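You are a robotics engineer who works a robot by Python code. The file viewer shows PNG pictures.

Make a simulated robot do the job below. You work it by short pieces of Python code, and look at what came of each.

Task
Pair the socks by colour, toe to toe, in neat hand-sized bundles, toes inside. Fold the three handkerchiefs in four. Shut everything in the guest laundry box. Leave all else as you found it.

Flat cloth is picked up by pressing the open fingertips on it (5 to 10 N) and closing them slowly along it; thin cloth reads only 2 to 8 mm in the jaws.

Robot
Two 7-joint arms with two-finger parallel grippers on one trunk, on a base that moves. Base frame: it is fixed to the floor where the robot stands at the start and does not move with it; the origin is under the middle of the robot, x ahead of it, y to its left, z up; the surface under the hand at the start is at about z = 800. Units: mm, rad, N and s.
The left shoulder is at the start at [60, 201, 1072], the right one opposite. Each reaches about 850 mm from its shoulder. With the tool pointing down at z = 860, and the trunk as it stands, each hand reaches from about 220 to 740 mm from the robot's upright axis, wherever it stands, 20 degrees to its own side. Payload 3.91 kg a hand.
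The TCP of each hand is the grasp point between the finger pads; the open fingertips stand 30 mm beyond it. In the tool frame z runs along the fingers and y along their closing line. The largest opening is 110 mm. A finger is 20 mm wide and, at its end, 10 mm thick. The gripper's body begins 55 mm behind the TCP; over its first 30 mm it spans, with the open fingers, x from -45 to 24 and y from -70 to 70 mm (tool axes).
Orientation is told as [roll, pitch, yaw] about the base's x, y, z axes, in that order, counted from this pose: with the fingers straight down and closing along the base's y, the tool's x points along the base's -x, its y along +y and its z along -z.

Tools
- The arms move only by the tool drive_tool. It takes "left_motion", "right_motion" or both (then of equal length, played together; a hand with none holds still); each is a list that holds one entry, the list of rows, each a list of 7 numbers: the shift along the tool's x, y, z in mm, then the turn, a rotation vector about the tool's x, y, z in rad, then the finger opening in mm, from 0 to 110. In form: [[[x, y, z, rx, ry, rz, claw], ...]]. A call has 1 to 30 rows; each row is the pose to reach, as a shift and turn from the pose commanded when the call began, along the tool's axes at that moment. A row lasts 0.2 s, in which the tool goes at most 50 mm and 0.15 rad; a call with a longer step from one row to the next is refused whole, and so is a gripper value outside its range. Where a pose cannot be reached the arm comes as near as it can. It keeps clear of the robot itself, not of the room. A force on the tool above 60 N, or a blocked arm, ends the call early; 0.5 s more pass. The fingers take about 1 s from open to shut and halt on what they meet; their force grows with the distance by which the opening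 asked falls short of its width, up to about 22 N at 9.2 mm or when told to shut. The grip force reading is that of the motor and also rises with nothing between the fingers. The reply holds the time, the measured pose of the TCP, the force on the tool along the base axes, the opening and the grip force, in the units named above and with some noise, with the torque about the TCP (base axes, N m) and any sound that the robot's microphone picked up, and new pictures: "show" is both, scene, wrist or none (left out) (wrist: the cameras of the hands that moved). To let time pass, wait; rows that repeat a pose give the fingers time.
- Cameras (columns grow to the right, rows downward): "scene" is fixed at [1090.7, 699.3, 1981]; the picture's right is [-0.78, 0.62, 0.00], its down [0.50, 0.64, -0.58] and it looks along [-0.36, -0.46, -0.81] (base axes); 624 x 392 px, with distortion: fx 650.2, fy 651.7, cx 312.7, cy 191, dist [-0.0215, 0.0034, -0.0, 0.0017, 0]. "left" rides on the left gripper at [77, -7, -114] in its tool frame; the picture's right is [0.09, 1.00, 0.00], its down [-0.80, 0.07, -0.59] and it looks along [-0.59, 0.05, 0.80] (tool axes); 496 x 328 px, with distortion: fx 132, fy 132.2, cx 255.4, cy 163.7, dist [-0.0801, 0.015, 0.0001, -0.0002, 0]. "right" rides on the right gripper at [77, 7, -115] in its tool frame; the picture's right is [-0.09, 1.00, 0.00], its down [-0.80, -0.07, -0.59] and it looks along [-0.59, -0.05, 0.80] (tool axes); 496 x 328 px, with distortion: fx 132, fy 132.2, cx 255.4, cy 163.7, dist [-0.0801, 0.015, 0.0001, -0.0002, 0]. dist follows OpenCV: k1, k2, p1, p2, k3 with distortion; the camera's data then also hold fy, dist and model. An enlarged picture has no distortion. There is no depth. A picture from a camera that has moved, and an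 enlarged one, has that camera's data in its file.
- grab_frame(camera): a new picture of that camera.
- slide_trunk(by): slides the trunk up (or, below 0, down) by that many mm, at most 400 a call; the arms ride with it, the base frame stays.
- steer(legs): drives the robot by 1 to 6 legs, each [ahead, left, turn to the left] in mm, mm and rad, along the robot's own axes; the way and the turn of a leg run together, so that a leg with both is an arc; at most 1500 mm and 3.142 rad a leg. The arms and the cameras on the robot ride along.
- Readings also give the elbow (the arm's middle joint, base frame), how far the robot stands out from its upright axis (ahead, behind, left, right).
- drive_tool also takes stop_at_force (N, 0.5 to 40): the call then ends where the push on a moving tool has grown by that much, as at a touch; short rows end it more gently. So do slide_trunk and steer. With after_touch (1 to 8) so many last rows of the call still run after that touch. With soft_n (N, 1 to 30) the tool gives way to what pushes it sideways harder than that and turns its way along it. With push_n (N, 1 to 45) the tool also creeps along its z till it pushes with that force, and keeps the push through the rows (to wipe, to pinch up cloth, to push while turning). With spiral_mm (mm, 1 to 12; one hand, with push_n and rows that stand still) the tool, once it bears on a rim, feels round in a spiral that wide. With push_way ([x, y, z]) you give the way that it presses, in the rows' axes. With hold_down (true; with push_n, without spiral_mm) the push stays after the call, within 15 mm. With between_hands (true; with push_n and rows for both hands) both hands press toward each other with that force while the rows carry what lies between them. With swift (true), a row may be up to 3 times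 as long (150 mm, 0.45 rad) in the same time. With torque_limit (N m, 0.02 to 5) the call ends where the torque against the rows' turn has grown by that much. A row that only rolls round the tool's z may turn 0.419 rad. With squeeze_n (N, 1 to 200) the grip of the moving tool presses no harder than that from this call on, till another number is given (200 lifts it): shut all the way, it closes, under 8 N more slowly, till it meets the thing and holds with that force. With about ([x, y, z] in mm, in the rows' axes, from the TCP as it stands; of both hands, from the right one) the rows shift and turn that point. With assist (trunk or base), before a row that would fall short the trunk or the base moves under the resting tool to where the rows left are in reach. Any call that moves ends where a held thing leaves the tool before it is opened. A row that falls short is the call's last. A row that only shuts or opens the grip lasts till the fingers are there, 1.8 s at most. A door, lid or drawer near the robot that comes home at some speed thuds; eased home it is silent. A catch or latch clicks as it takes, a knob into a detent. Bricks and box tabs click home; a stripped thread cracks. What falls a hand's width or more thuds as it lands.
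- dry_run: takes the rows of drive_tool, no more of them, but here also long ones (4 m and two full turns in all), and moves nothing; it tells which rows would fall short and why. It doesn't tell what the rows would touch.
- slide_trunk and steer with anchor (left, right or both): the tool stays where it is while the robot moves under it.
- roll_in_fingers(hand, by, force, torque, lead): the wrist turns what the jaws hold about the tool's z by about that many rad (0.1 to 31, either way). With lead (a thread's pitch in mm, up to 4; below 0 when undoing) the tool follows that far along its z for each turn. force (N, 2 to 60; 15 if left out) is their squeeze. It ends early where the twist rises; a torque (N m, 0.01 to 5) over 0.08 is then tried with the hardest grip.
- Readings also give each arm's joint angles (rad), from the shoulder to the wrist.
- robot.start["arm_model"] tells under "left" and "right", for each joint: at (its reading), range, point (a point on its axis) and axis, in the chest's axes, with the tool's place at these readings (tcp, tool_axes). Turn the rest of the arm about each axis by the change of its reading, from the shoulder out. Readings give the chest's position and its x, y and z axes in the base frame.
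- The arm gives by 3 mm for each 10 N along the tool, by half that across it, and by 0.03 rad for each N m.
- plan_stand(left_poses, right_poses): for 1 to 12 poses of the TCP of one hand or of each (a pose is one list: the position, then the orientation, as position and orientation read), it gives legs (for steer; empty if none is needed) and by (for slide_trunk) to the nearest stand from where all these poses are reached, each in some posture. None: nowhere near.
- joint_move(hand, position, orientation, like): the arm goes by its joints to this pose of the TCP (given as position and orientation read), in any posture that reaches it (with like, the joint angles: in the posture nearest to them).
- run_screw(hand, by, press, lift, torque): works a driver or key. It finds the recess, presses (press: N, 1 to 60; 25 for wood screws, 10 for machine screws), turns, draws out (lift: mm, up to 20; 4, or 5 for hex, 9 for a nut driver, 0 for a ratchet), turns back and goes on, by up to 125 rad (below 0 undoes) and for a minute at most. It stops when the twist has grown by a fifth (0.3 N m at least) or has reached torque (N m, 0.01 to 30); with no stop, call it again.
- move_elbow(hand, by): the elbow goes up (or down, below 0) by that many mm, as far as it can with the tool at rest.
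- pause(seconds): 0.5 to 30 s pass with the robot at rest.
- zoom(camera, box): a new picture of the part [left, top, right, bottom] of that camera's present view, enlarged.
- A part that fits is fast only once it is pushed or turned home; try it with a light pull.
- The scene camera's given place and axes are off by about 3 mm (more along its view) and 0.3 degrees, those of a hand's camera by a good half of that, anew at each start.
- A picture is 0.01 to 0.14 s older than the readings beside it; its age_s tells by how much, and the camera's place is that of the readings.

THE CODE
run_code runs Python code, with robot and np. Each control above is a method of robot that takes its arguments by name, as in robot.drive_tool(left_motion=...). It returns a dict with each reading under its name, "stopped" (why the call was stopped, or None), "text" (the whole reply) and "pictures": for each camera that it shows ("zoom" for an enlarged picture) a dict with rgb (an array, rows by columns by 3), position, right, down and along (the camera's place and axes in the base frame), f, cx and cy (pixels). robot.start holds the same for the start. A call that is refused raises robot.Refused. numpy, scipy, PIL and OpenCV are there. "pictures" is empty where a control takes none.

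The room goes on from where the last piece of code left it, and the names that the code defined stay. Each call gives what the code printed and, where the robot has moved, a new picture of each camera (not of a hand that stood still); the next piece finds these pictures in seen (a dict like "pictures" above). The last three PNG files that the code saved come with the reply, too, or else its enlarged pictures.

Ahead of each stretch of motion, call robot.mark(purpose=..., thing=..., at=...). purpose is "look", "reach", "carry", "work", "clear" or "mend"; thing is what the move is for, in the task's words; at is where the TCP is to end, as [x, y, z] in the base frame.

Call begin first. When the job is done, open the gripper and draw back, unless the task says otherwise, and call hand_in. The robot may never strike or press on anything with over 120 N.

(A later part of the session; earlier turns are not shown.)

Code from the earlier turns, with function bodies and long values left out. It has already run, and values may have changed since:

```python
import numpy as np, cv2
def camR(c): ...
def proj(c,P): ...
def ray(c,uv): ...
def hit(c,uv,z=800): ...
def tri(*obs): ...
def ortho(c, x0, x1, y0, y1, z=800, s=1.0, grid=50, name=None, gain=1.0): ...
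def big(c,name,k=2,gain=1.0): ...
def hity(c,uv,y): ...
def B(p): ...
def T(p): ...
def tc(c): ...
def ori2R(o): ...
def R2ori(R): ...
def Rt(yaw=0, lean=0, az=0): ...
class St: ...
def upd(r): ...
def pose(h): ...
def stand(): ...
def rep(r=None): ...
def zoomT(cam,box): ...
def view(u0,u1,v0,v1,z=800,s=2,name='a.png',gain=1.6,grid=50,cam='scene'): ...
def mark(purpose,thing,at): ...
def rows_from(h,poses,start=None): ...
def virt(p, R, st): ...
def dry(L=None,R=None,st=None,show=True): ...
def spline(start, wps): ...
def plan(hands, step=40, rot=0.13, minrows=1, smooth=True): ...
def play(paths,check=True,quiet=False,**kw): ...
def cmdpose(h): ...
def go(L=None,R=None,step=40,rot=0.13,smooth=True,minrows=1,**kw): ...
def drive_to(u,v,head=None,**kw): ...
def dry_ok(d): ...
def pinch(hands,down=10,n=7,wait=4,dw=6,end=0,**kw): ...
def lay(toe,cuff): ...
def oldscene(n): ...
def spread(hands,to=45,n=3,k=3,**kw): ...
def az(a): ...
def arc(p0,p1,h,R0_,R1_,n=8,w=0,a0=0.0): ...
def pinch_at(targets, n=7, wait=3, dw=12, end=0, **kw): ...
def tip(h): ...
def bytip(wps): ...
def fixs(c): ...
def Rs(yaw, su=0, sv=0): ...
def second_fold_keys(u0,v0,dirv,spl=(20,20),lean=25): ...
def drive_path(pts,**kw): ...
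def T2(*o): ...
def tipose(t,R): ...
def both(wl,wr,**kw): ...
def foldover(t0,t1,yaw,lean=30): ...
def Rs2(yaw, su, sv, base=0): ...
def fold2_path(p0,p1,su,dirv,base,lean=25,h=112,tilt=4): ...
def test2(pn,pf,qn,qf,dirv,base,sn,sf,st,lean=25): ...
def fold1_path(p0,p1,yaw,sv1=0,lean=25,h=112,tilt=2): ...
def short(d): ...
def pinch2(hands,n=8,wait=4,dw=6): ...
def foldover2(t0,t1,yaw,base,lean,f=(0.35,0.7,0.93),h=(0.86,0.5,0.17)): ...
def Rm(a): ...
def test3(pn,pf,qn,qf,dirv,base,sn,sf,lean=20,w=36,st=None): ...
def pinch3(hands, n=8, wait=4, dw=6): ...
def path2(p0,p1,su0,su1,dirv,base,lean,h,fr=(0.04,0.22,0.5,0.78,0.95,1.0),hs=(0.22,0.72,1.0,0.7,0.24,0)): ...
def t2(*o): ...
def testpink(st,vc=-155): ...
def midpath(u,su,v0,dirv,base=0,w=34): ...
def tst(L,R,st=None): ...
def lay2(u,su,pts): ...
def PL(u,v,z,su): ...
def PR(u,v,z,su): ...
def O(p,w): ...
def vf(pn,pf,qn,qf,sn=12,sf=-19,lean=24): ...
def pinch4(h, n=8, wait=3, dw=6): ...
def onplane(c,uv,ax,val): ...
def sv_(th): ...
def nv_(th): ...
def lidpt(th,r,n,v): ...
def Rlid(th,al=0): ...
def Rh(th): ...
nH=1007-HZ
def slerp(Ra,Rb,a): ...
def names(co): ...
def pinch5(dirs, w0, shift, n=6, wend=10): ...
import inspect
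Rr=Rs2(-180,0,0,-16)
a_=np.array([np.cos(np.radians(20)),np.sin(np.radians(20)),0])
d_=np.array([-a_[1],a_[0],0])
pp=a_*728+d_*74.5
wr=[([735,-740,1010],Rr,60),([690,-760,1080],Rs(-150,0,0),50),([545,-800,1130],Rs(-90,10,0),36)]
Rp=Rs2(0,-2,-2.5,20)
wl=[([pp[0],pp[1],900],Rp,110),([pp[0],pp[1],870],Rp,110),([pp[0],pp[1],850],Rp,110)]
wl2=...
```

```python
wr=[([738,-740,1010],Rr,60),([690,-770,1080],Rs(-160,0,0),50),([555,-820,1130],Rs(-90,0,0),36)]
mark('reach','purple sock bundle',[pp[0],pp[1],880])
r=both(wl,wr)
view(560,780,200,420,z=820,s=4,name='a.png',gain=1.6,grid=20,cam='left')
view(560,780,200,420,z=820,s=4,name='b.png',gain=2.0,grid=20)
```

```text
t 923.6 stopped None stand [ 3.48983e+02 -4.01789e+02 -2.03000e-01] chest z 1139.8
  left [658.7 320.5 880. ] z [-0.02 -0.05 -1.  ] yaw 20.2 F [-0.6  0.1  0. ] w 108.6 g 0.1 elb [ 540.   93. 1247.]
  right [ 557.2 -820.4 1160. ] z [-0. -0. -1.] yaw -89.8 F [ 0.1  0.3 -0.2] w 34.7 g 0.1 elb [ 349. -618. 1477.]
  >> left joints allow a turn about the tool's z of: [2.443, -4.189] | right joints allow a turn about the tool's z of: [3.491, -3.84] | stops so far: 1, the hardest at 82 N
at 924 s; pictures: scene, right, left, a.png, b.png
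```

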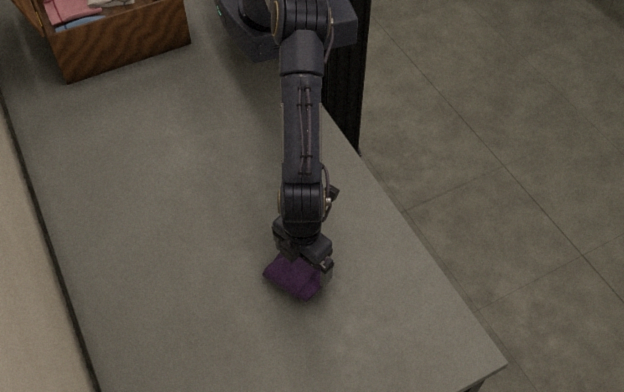

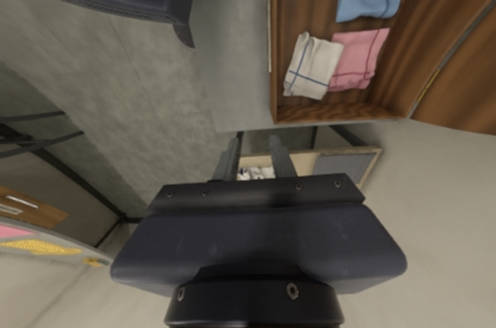

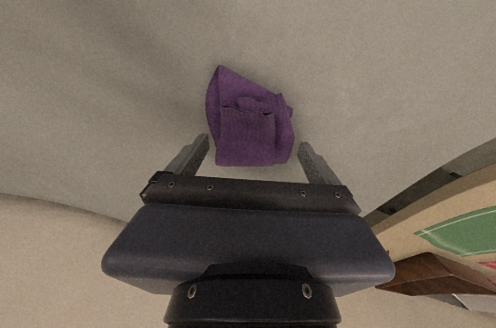

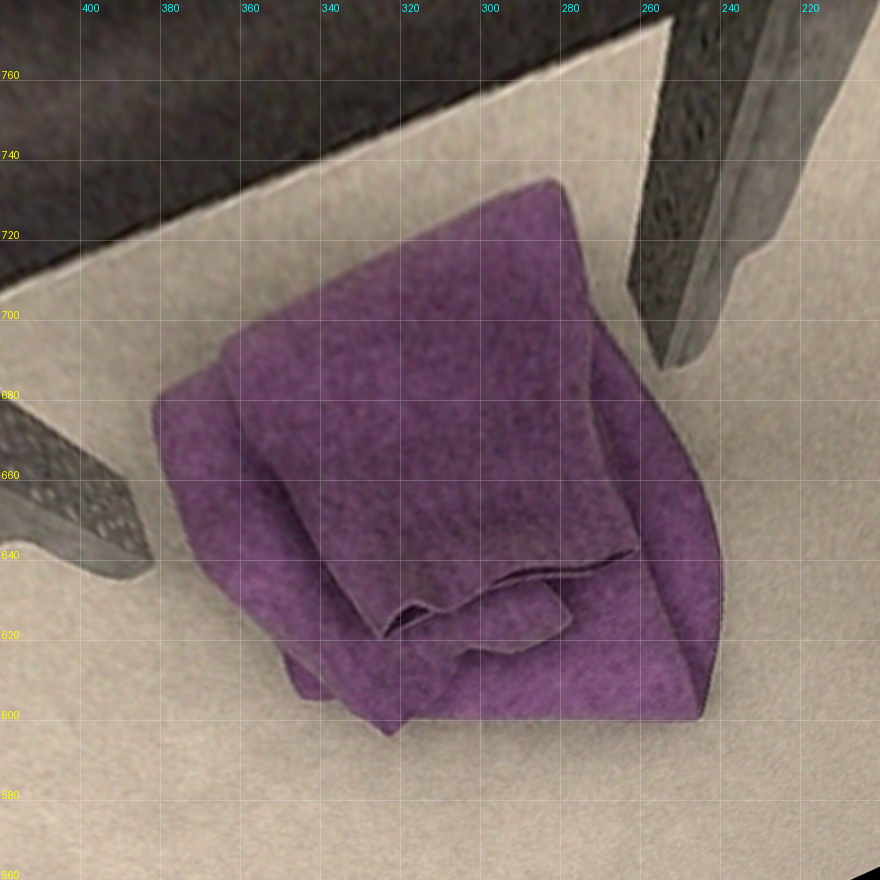

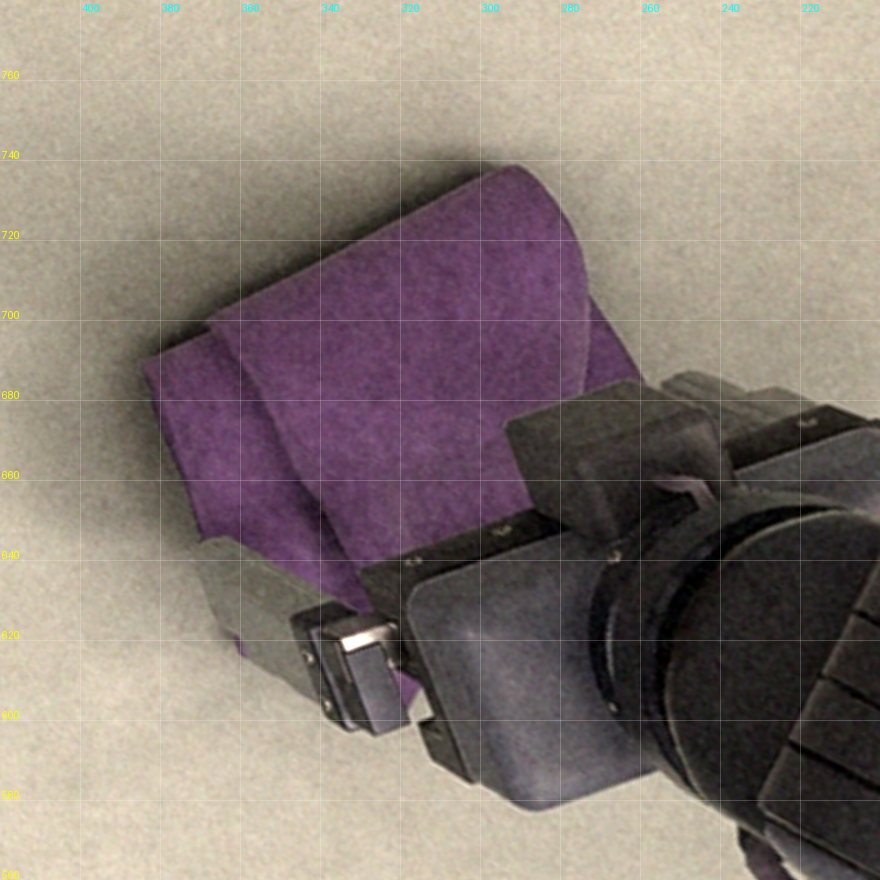

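```python
p1=pp+d_*2.5
mark('reach','purple sock bundle',[pp[0],pp[1],836])
r=go(L=bytip([([p1[0],p1[1],832],Rp,110),([p1[0],p1[1],818],Rp,110),([pp[0],pp[1],806.5],Rp,110)]),step=10)
z=robot.zoom(camera='left',box=[170,40,340,190]); big(z['pictures']['zoom'],'a.png',2,1.6)
```

```text
t 925.0 stopped None stand [ 3.48983e+02 -4.01789e+02 -2.03000e-01] chest z 1139.8
  left [658.7 320.5 836.7] z [-0.02 -0.05 -1.  ] yaw 20.2 F [-0.4  0.1  0.1] w 108.6 g 0.0 elb [ 545.  100. 1218.]
  right [ 557.3 -820.4 1160. ] z [-0. -0. -1.] yaw -89.8 F [ 0.2  0.4 -0.1] w 34.7 g 0.0 elb [ 349. -618. 1477.]
  >> left joints allow a turn about the tool's z of: [2.443, -4.189] | stops so far: 1, the hardest at 82 N
at 925 s; pictures: scene, left, a.png
```

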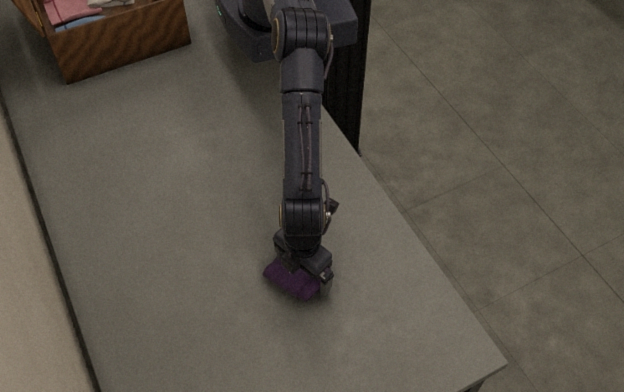

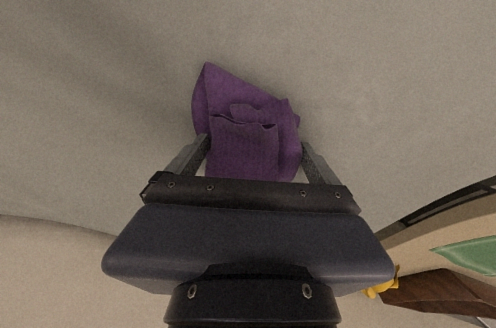

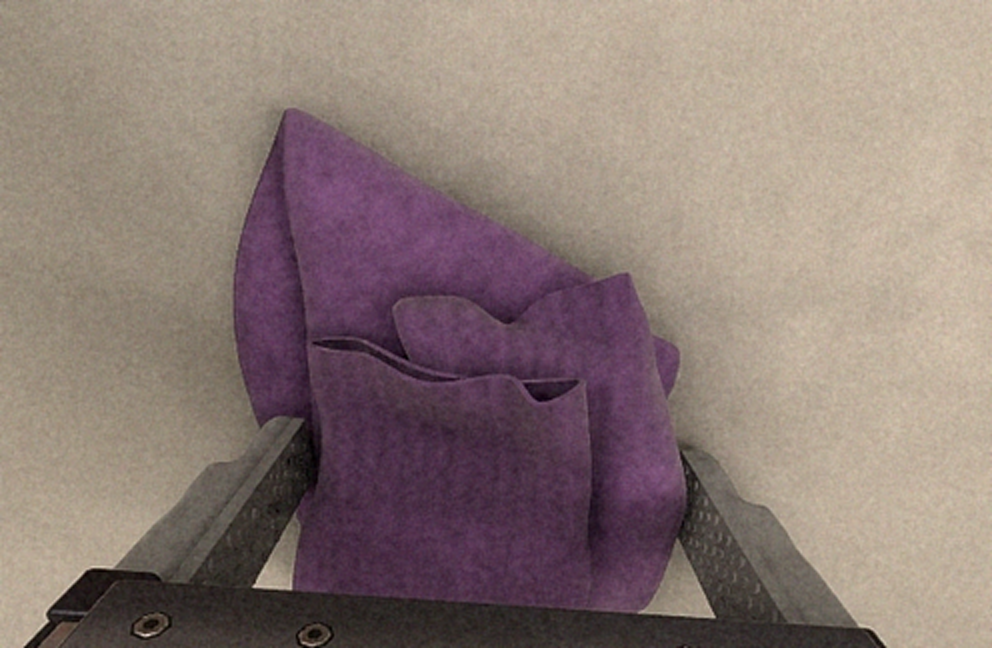

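```python
mark('reach','purple sock bundle (grip)',[pp[0],pp[1],832])
rows=[[0,0,0,0,0,0,110]]*6+[[0,0,0,0,0,0,w] for w in (100,88,76,64,52,40,32,26)]
r=robot.drive_tool(left_motion=[rows],push_n=4); upd(r); rep(r)
z=robot.zoom(camera='left',box=[170,40,340,190]); big(z['pictures']['zoom'],'a.png',2,1.6)
view(560,780,200,420,z=820,s=4,name='b.png',gain=2.0,grid=20)
```

```text
t 932.7 stopped None stand [ 3.49002e+02 -4.01887e+02 -2.03000e-01] chest z 1139.8
  left [659.2 319.7 831.5] z [-0.02 -0.06 -1.  ] yaw 19.7 F [-1.2 -1.1  4.3] w 27.5 g 4.7 elb [ 546.  101. 1213.]
  right [ 557.1 -820.7 1160. ] z [-0. -0. -1.] yaw -89.8 F [0.5 0.5 0. ] w 34.7 g 0.1 elb [ 349. -618. 1477.]
  >> left joints allow a turn about the tool's z of: [2.443, -4.189] | stops so far: 1, the hardest at 82 N
at 934 s; pictures: scene, left, a.png, b.png
```

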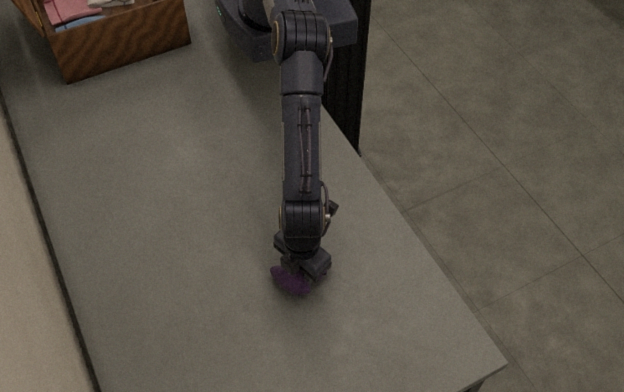

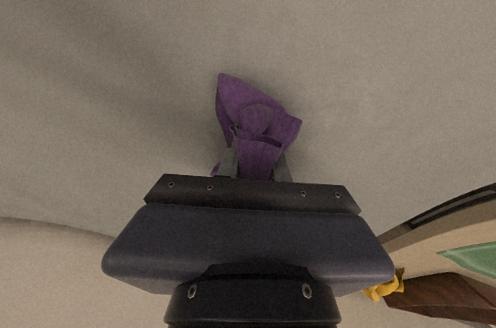

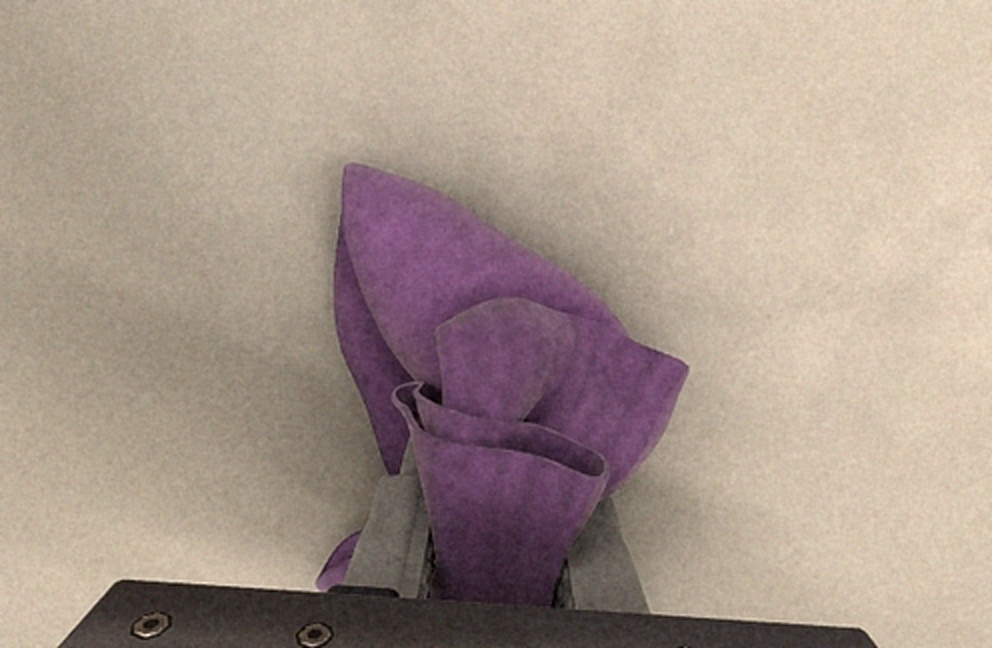

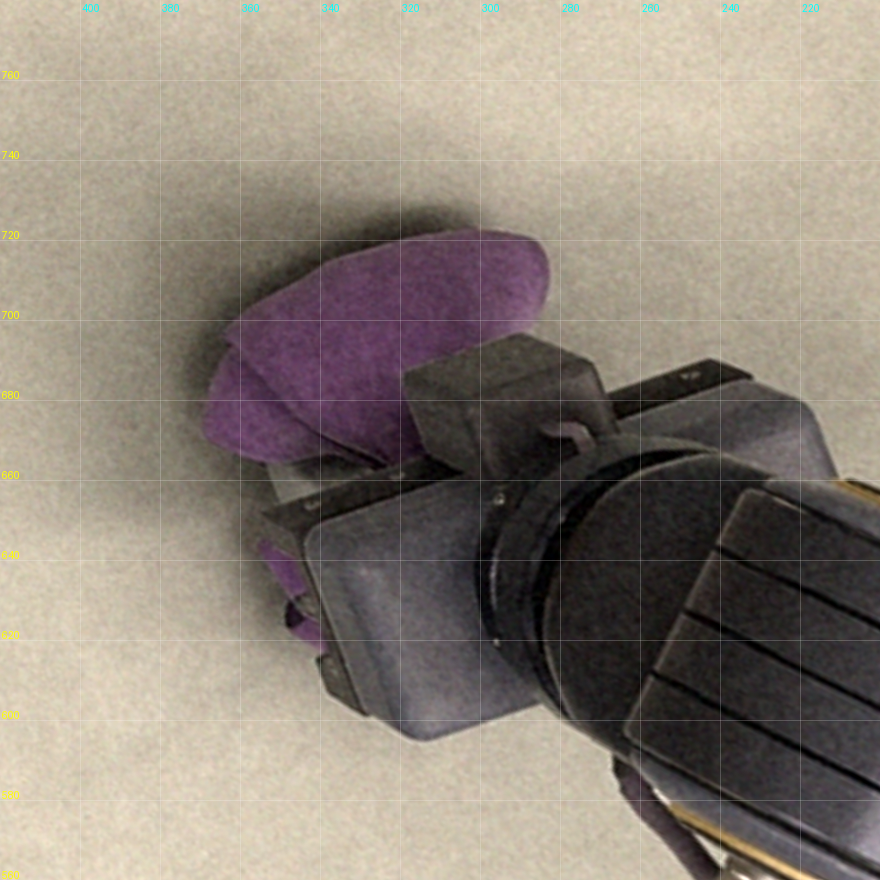

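```python
t0=tip('left');R_=pose('left')[1]
mark('carry','purple sock bundle',[t0[0],t0[1]-10,905])
r=go(L=bytip([(t0+[0,0,3],R_,23),(t0+[0,0,25],R_,23),(t0+[0,-10,75],Rs2(0,-2,0,18),23)]),step=14)
z=robot.zoom(camera='left',box=[170,40,340,190]); big(z['pictures']['zoom'],'a.png',2,1.6)
z=robot.zoom(camera='scene',box=[240,210,360,310]); big(z['pictures']['zoom'],'b.png',1,2.0)
```

```text
t 937.1 stopped None stand [ 3.49002e+02 -4.01887e+02 -2.03000e-01] chest z 1139.8
  left [659.  308.9 905.8] z [-0.03 -0.01 -1.  ] yaw 18.3 F [-0.9  0.  -0.3] w 24.3 g 3.4 elb [ 541.   78. 1281.]
  right [ 557.3 -820.2 1160.1] z [-0. -0. -1.] yaw -89.8 F [ 0.2  0.6 -0.1] w 34.7 g 0.1 elb [ 349. -618. 1477.]
  >> left joints allow a turn about the tool's z of: [2.443, -4.189] | stops so far: 1, the hardest at 82 N
at 937 s; pictures: scene, left, a.png, b.png
```

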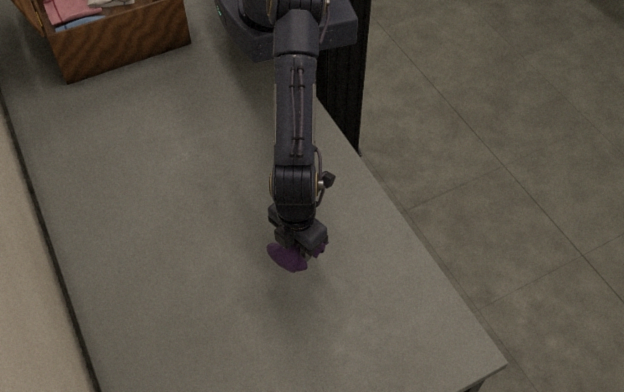

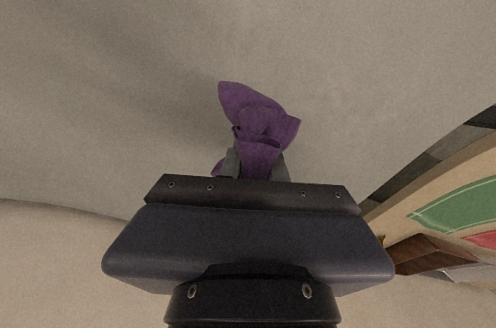

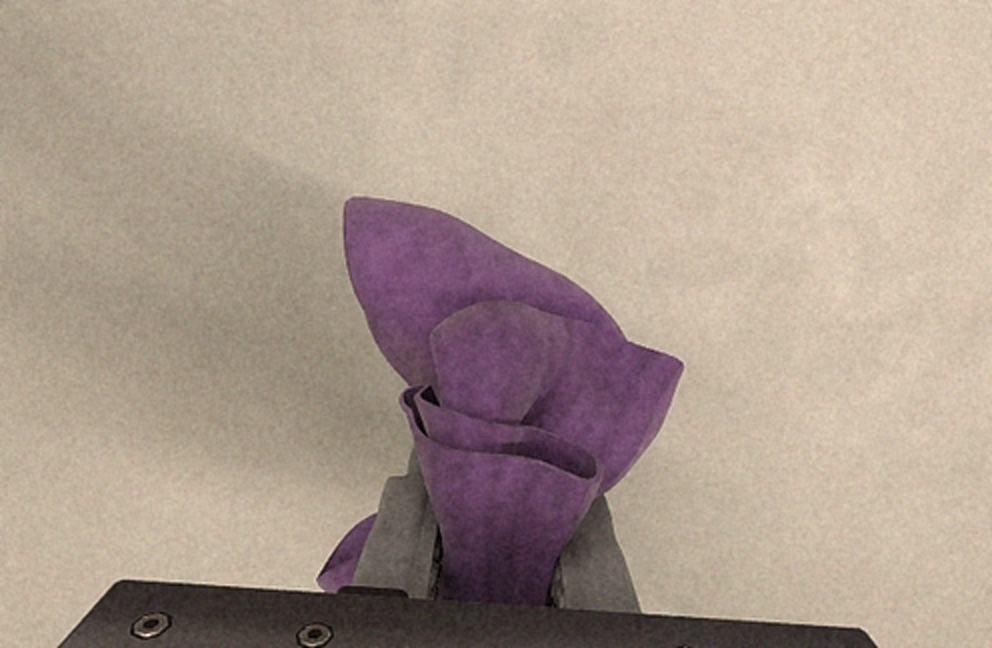

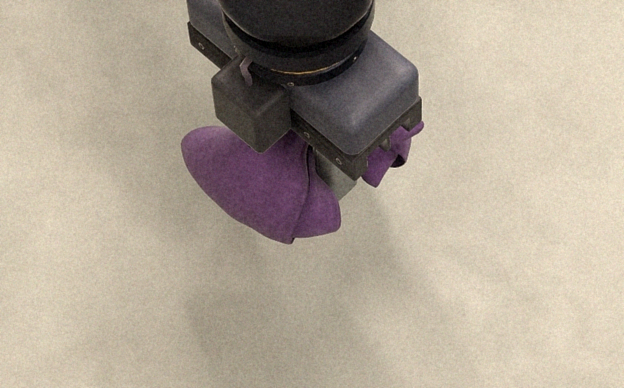

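```python
mark('carry','purple sock bundle',[703,-628,1030])
wl=[([665,200,960],Rs2(0,-2,0,14),23),([680,-100,1040],Rs2(0,-5,0,6),23),([695,-420,1050],Rs(0,-9,0),23),([703,-600,1040],Rs(0,-12,0),23),([703,-628,1000],Rs(0,-12,0),23)]
print(tst(wl,None))
r=go(L=bytip(wl),step=40)
view(590,950,-870,-440,z=812,s=2.4,name='a.png',gain=1.8,grid=20,cam='left')
view(590,950,-870,-440,z=812,s=2.4,name='b.png',gain=1.8,grid=20,cam='right')
```

```text
every row is in reach
t 943.4 stopped None stand [ 3.48983e+02 -4.01789e+02 -2.03000e-01] chest z 1139.5
  left [ 708.8 -628.4 1029.4] z [-0.21  0.   -0.98] yaw -0.0 F [-0.5  0.  -0.2] w 24.0 g 2.8 elb [ 717. -328. 1312.]
  right [ 556.9 -823.1 1159.4] z [-0. -0. -1.] yaw -89.8 F [ 0.2  0.7 -0.3] w 34.7 g 0.1 elb [ 349. -617. 1477.]
  >> left joints allow a turn about the tool's z of: [4.712, -2.618] | stops so far: 1, the hardest at 82 N
at 947 s; pictures: scene, left, a.png, b.png
```

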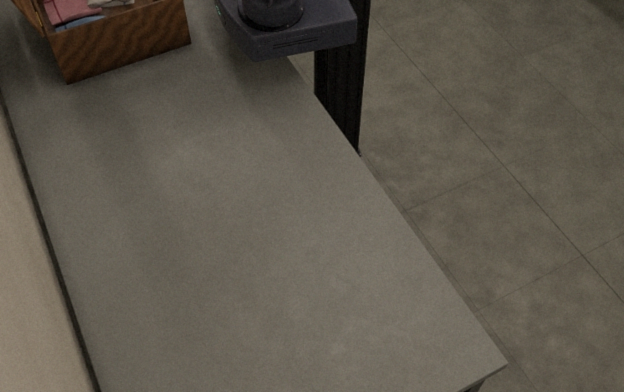

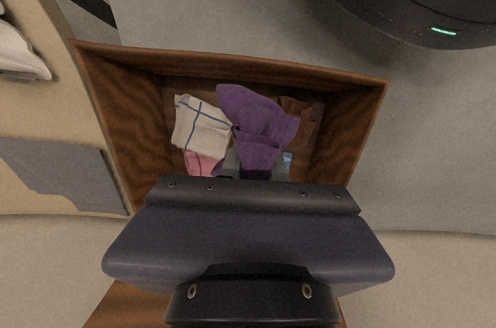

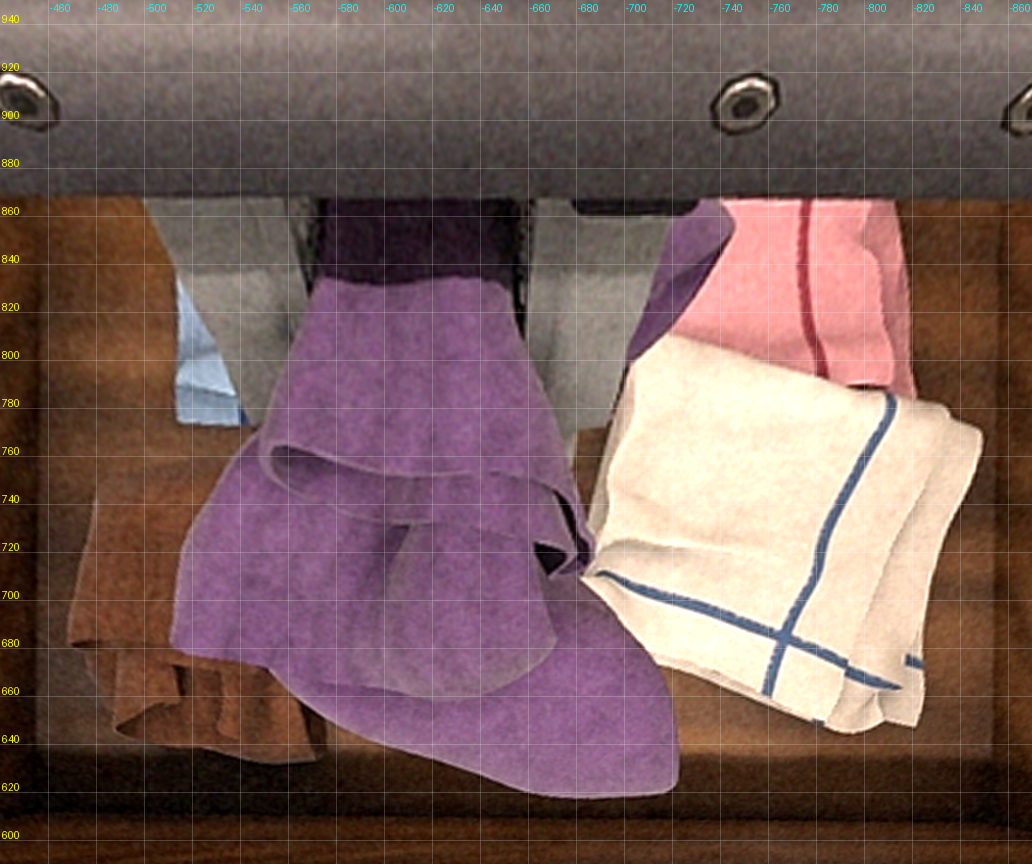

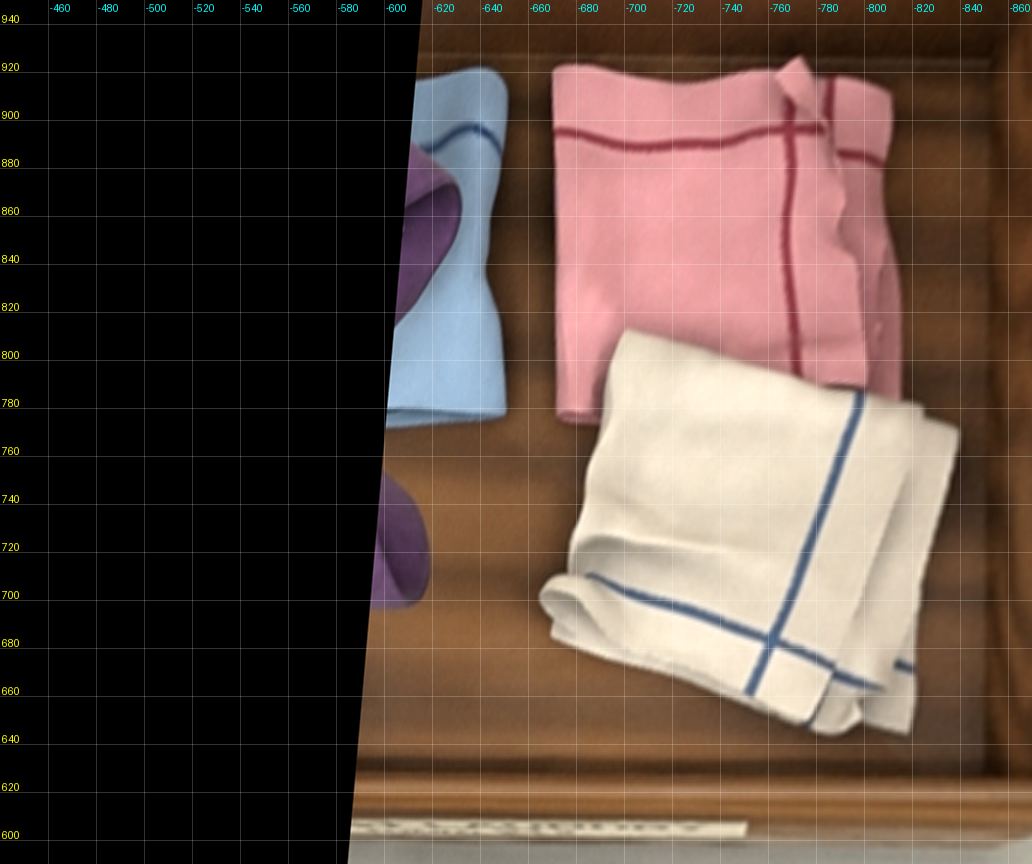

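```python
Rq=Rs(0,-11,0)
mark('carry','purple sock bundle',[711,-619,845])
r=go(L=bytip([([708,-621,900],Rq,23),([706,-619,850],Rq,23)]),step=30)
r=go(L=bytip([([705,-619,814],Rq,23)]),step=10)
z=robot.zoom(camera='left',box=[130,20,380,200]); big(z['pictures']['zoom'],'a.png',2,2.0)
view(590,950,-870,-560,z=812,s=2.4,name='b.png',gain=1.8,grid=20,cam='right')
```

```text
t 949.3 stopped None stand [ 3.48983e+02 -4.01789e+02 -2.03000e-01] chest z 1139.8
  left [ 711.6 -619.   879. ] z [-0.2  -0.   -0.98] yaw 0.0 F [-0.3  0.  -0.1] w 24.0 g 3.3 elb [ 742. -350. 1241.]
  right [ 557.  -823.  1159.6] z [-0. -0. -1.] yaw -89.8 F [0.1 0.4 0. ] w 34.7 g 0.1 elb [ 349. -616. 1477.]
  >> left joints allow a turn about the tool's z of: [4.538, -2.618] | stops so far: 1, the hardest at 82 N
t 951.1 stopped None stand [ 3.48983e+02 -4.01789e+02 -2.03000e-01] chest z 1139.8
  left [ 710.4 -618.9  843.7] z [-0.19  0.   -0.98] yaw 0.1 F [-0.7  0.2  1. ] w 24.2 g 3.2 elb [ 743. -361. 1222.]
  right [ 556.9 -823.1 1159.4] z [-0. -0. -1.] yaw -89.8 F [0.1 0.4 0. ] w 34.7 g 0.1 elb [ 349. -617. 1477.]
  >> left joints allow a turn about the tool's z of: [4.538, -2.618] | stops so far: 1, the hardest at 82 N
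at 952 s; pictures: scene, left, a.png, b.png
```

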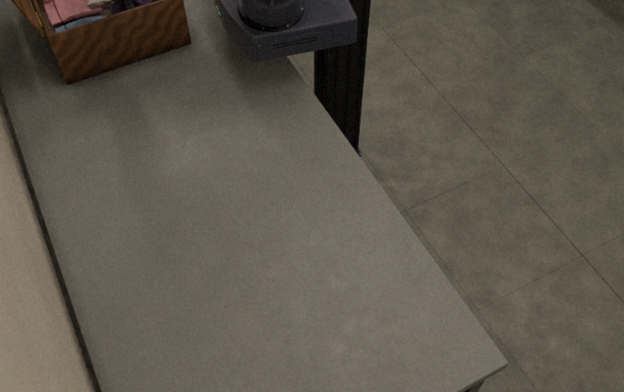

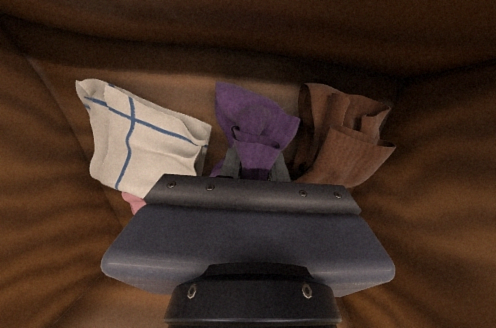

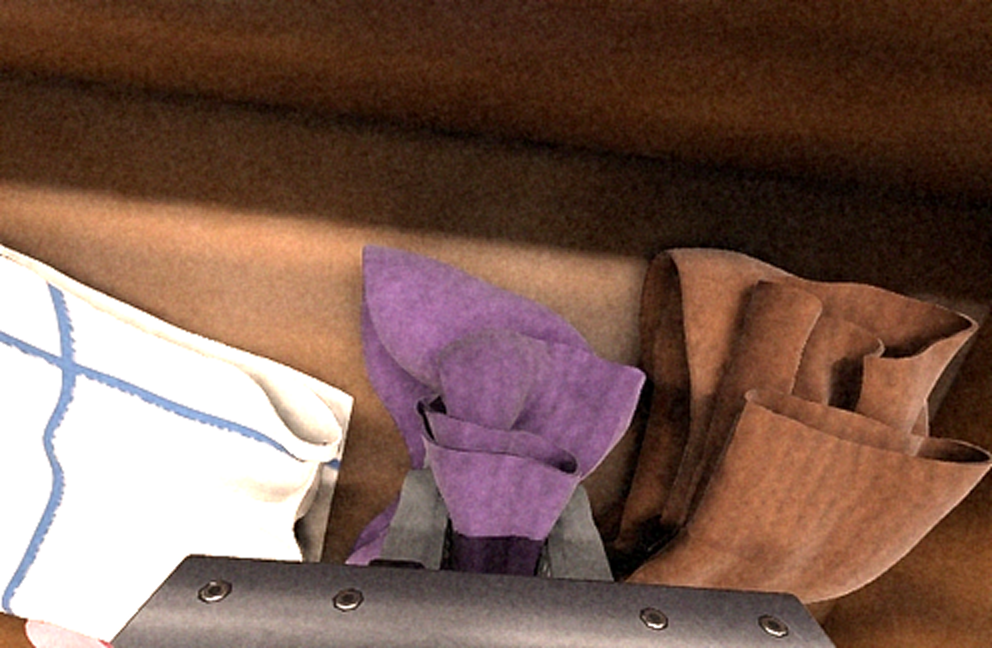

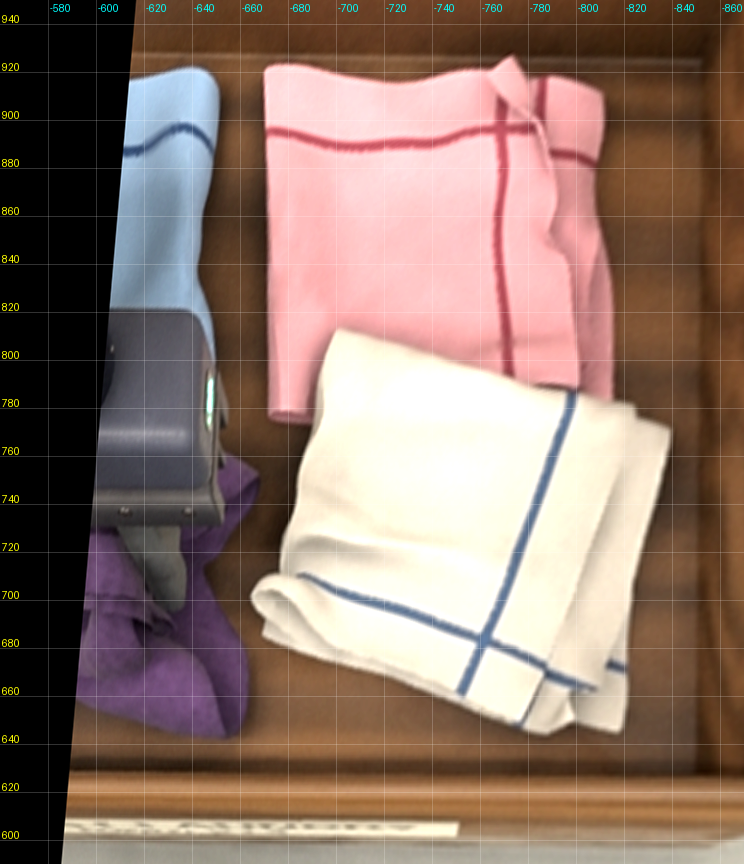

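```python
mark('clear','purple sock bundle',[711,-619,846])
r=go(L=bytip([([705,-619,814.5],Rq,38),([705,-619,815],Rq,54),([705,-619,816],Rq,72)]),step=10,minrows=2)
z=robot.zoom(camera='left',box=[130,20,380,200]); big(z['pictures']['zoom'],'a.png',2,2.0)
view(590,950,-870,-560,z=812,s=2.4,name='b.png',gain=1.8,grid=20,cam='right')
```

```text
t 953.4 stopped None stand [ 3.48983e+02 -4.01789e+02 -2.03000e-01] chest z 1139.8
  left [ 711.6 -619.7  845.3] z [-0.19 -0.   -0.98] yaw 0.1 F [-0.9  0.2  0.1] w 72.0 g 0.1 elb [ 745. -358. 1219.]
  right [ 557.  -823.  1159.4] z [-0. -0. -1.] yaw -89.8 F [-0.2  0.4  0.1] w 34.7 g 0.1 elb [ 349. -617. 1478.]
  >> left joints allow a turn about the tool's z of: [4.538, -2.618] | stops so far: 1, the hardest at 82 N
at 956 s; pictures: scene, left, a.png, b.png
```

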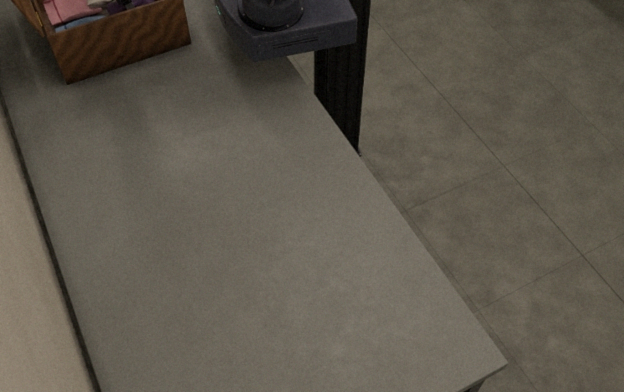

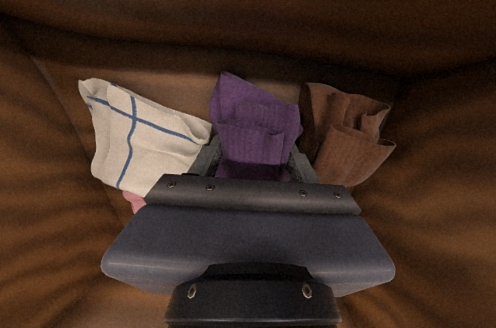

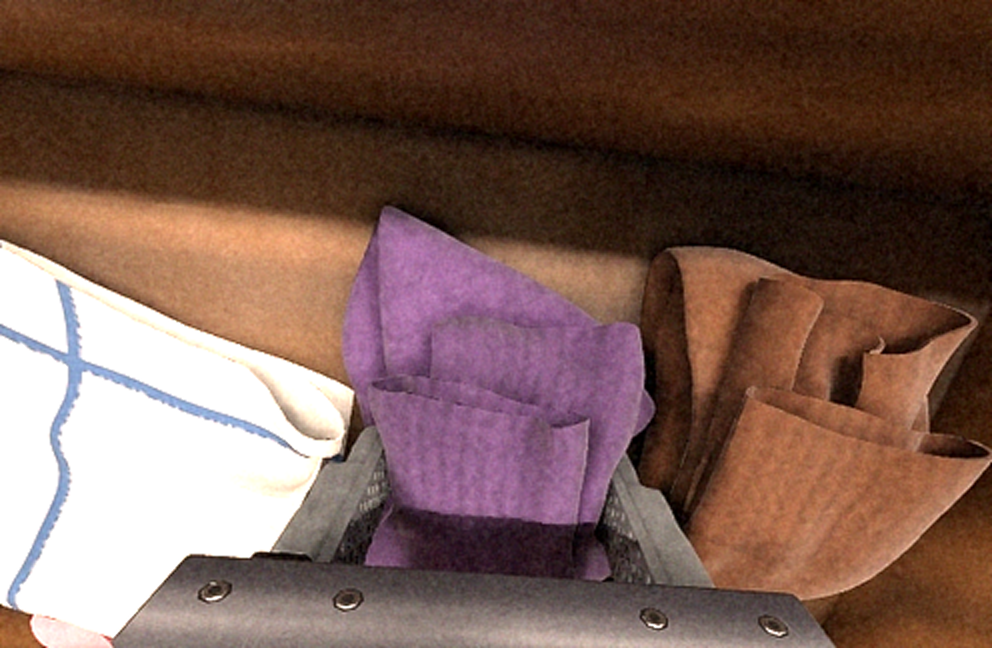

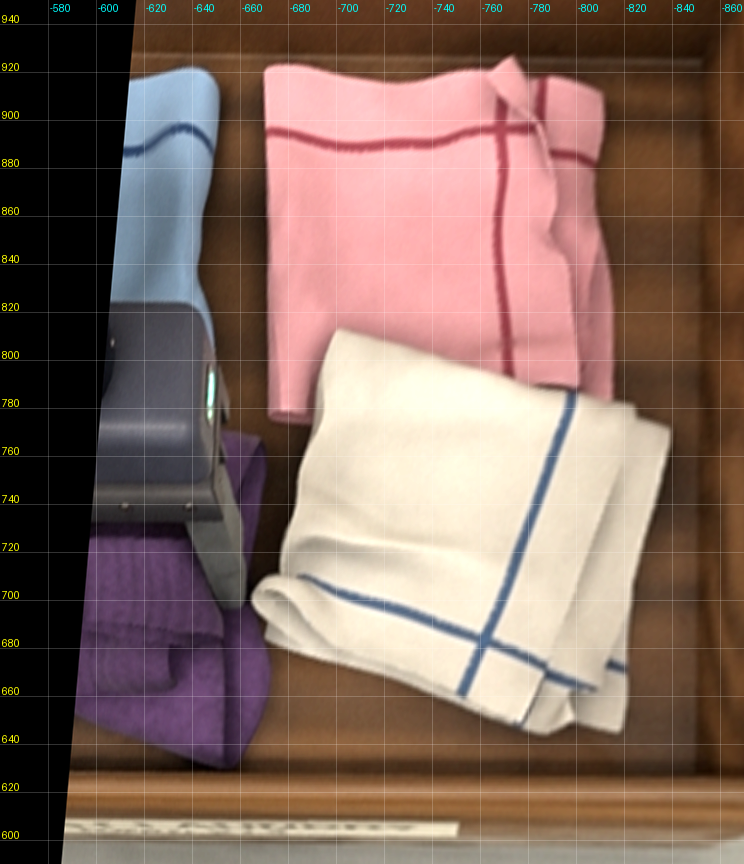

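```python
mark('clear','purple sock bundle',[720,-615,1020])
r=go(L=bytip([([705,-619,820],Rq,82),([706,-619,834],Rq,88),([709,-619,862],Rq,92)]),step=9,quiet=True)
r=go(L=bytip([([722,-615,990],Rs(0,-14,0),60)]),step=35)
view(590,950,-870,-440,z=818,s=2.4,name='a.png',gain=1.8,grid=20,cam='left')
z=robot.zoom(camera='left',box=[160,50,350,190]); big(z['pictures']['zoom'],'b.png',2,2.0)
```

```text
t 960.4 stopped None stand [ 3.48983e+02 -4.01789e+02 -2.03000e-01] chest z 1139.5
  left [ 727.8 -615.5 1017.7] z [-0.24  0.   -0.97] yaw 0.1 F [-0.6 -0.   0.3] w 60.5 g 0.1 elb [ 728. -318. 1301.]
  right [ 557.  -822.9 1159.4] z [-0. -0. -1.] yaw -89.8 F [-0.   0.6 -0.1] w 34.7 g 0.1 elb [ 349. -616. 1477.]
  >> left joints allow a turn about the tool's z of: [4.538, -2.618] | stops so far: 1, the hardest at 82 N
at 960 s; pictures: scene, left, a.png, b.png
```

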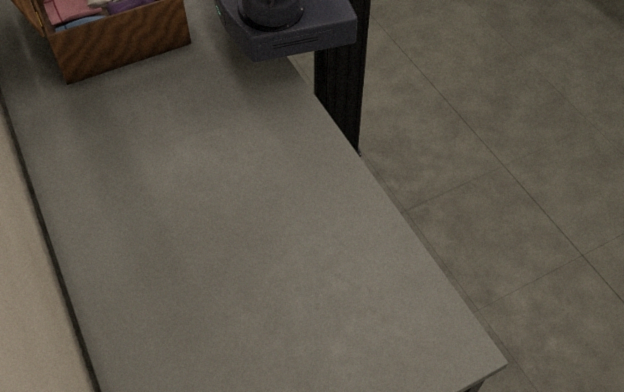

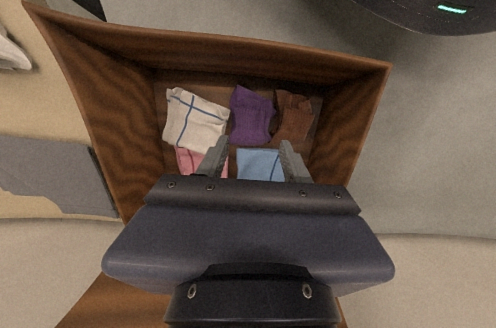

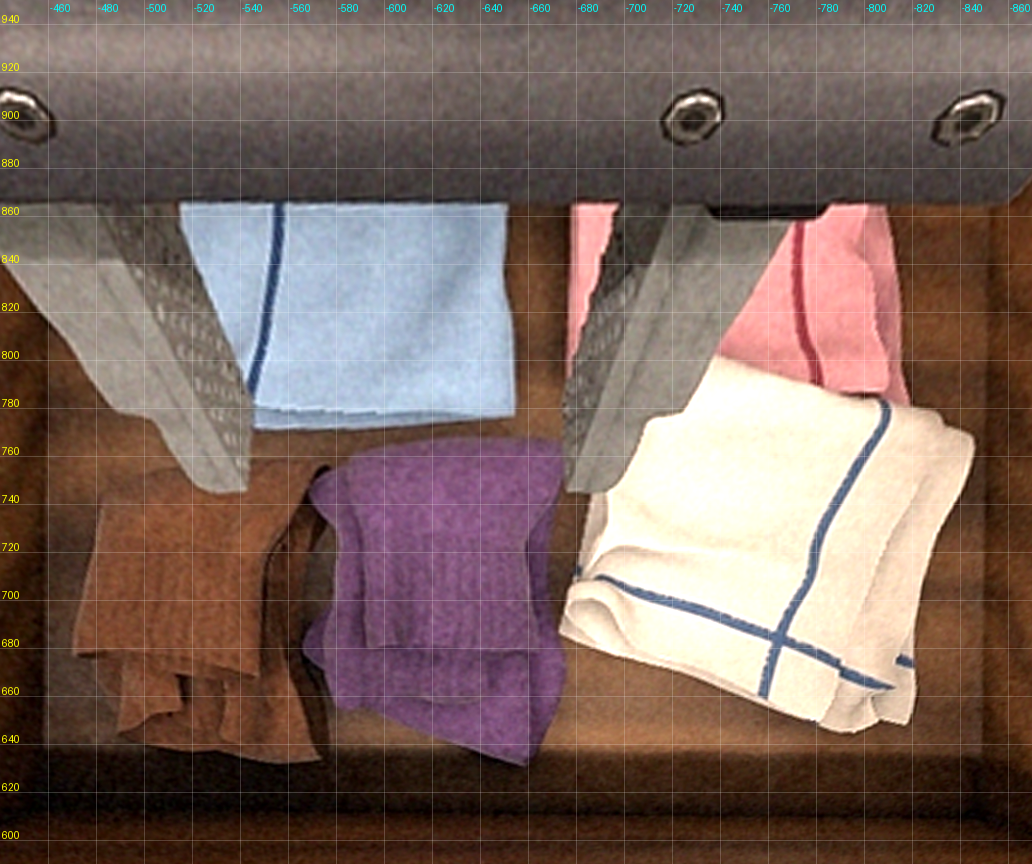

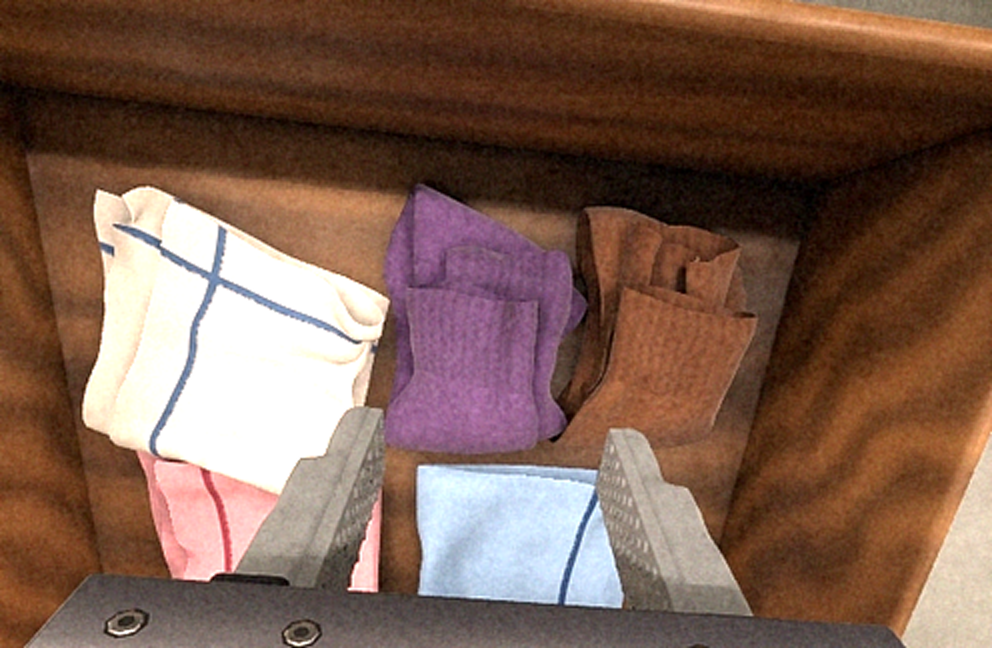

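```python
Rc=pose('left')[1];Rl=Rlid(105)
wl=[([735,-570,1060],slerp(Rc,Rl,0.12),56),([810,-420,1120],slerp(Rc,Rl,0.5),50),([930,-370,1150],slerp(Rc,Rl,0.88),44),(lidpt(105,199,1,-400),Rl,40)]
sw=[(lidpt(105,199,1,-482),Rl,40)]+[(lidpt(t,199,1,-482),Rlid(t),8) for t in (95,85,75,65,55,45,35,22)]
print(tst(wl+sw,None))
print(lidpt(105,199,1,-400),lidpt(22,199,1,-482),lidpt(22,308,nH,-655))
r=robot.grab_frame(camera='right'); big(r['pictures']['right'],'a.png',2,1.3)
z=robot.zoom(camera='scene',box=[0,0,200,125]); big(z['pictures']['zoom'],'b.png',2,1.6)
```

```text
every row is in reach
[ 997.4709158  -400.         1152.96042039] [ 760.86501953 -482.         1036.47389594] [ 676.65927609 -655.         1119.02928808]
at 960 s; pictures: scene, a.png, b.png
```

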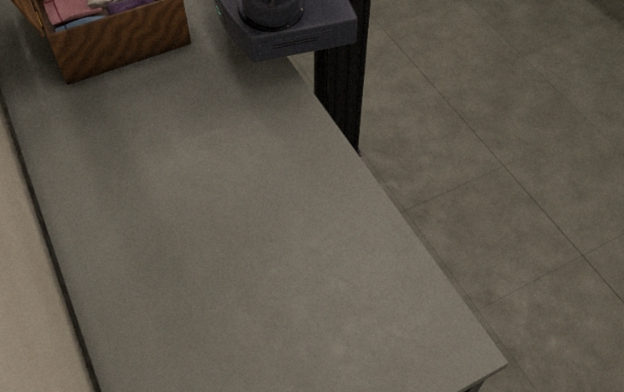

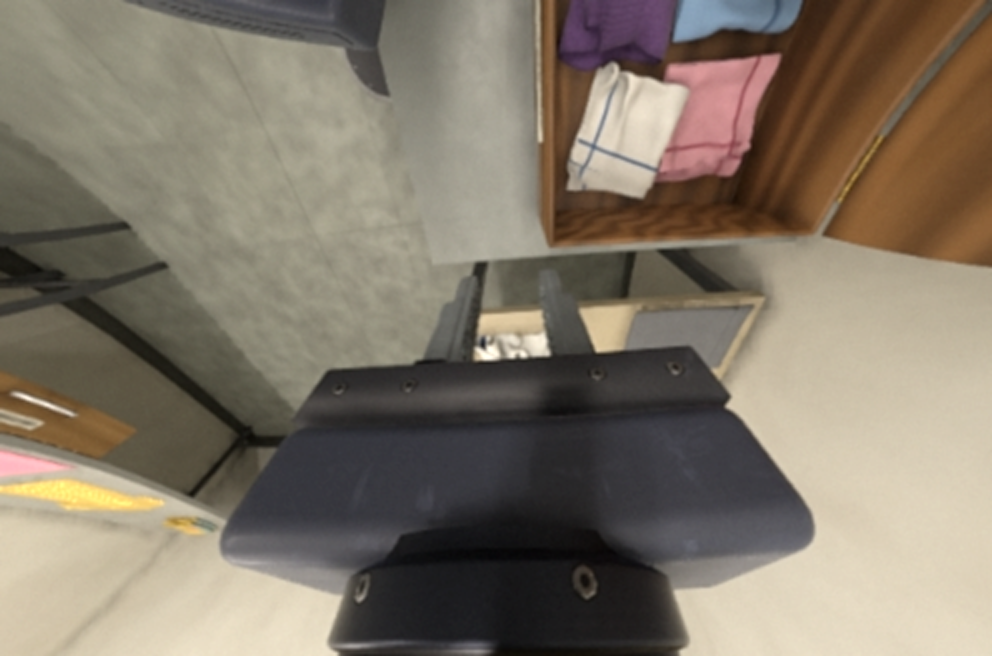

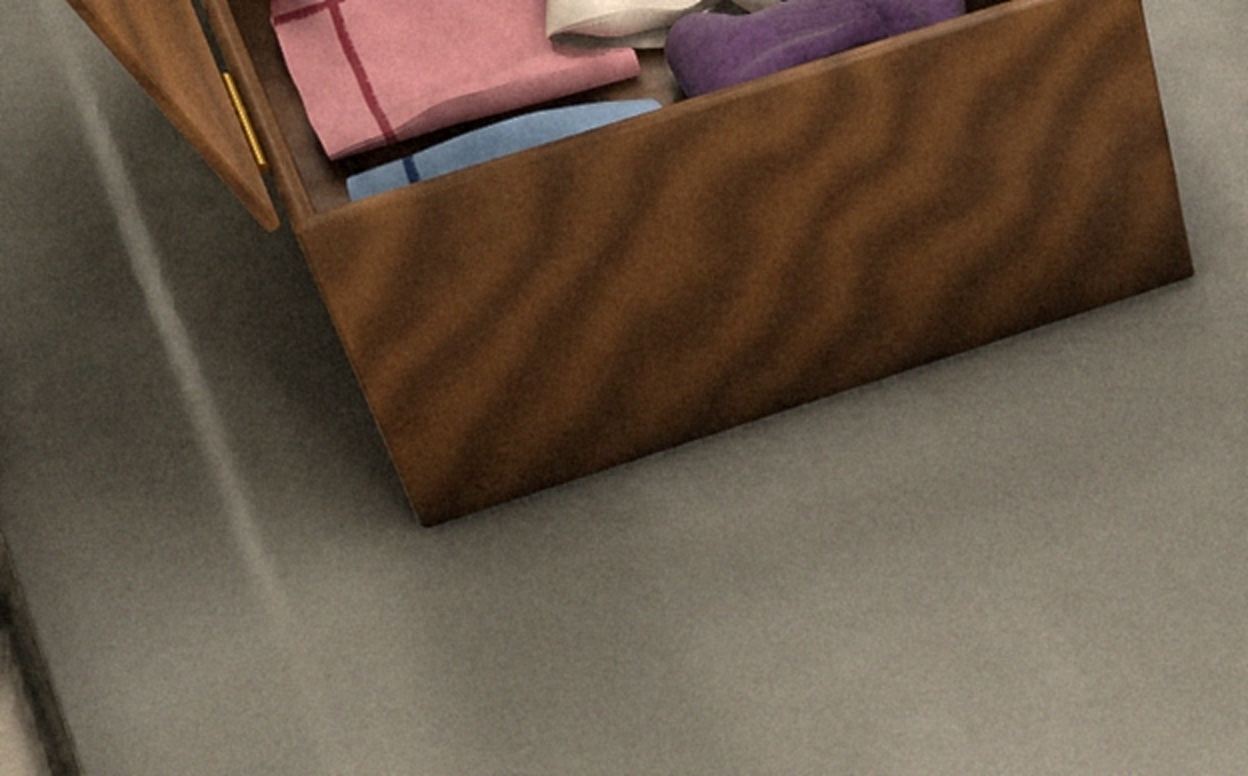

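```python
mark('reach','guest laundry box lid',lidpt(105,199,1,-370))
r=go(L=bytip(wl),step=40,rot=0.12)
r=robot.grab_frame(camera='left'); big(r['pictures']['left'],'a.png',2,1.4)
```

```text
t 965.2 stopped None stand [ 3.48983e+02 -4.01789e+02 -2.03000e-01] chest z 1139.8
  left [ 996.9 -369.4 1155.3] z [ 0. -1.  0.] yaw 90.2 F [-1.  -0.7  0.6] w 40.3 g 0.1 elb [ 720.  -29. 1218.]
  right [ 557.2 -821.6 1159.8] z [-0. -0. -1.] yaw -89.8 F [0.1 0.5 0. ] w 34.7 g 0.1 elb [ 349. -616. 1477.]
  >> left joints allow a turn about the tool's z of: [5.411, -1.571] | stops so far: 1, the hardest at 82 N
at 965 s; pictures: scene, left, a.png
```

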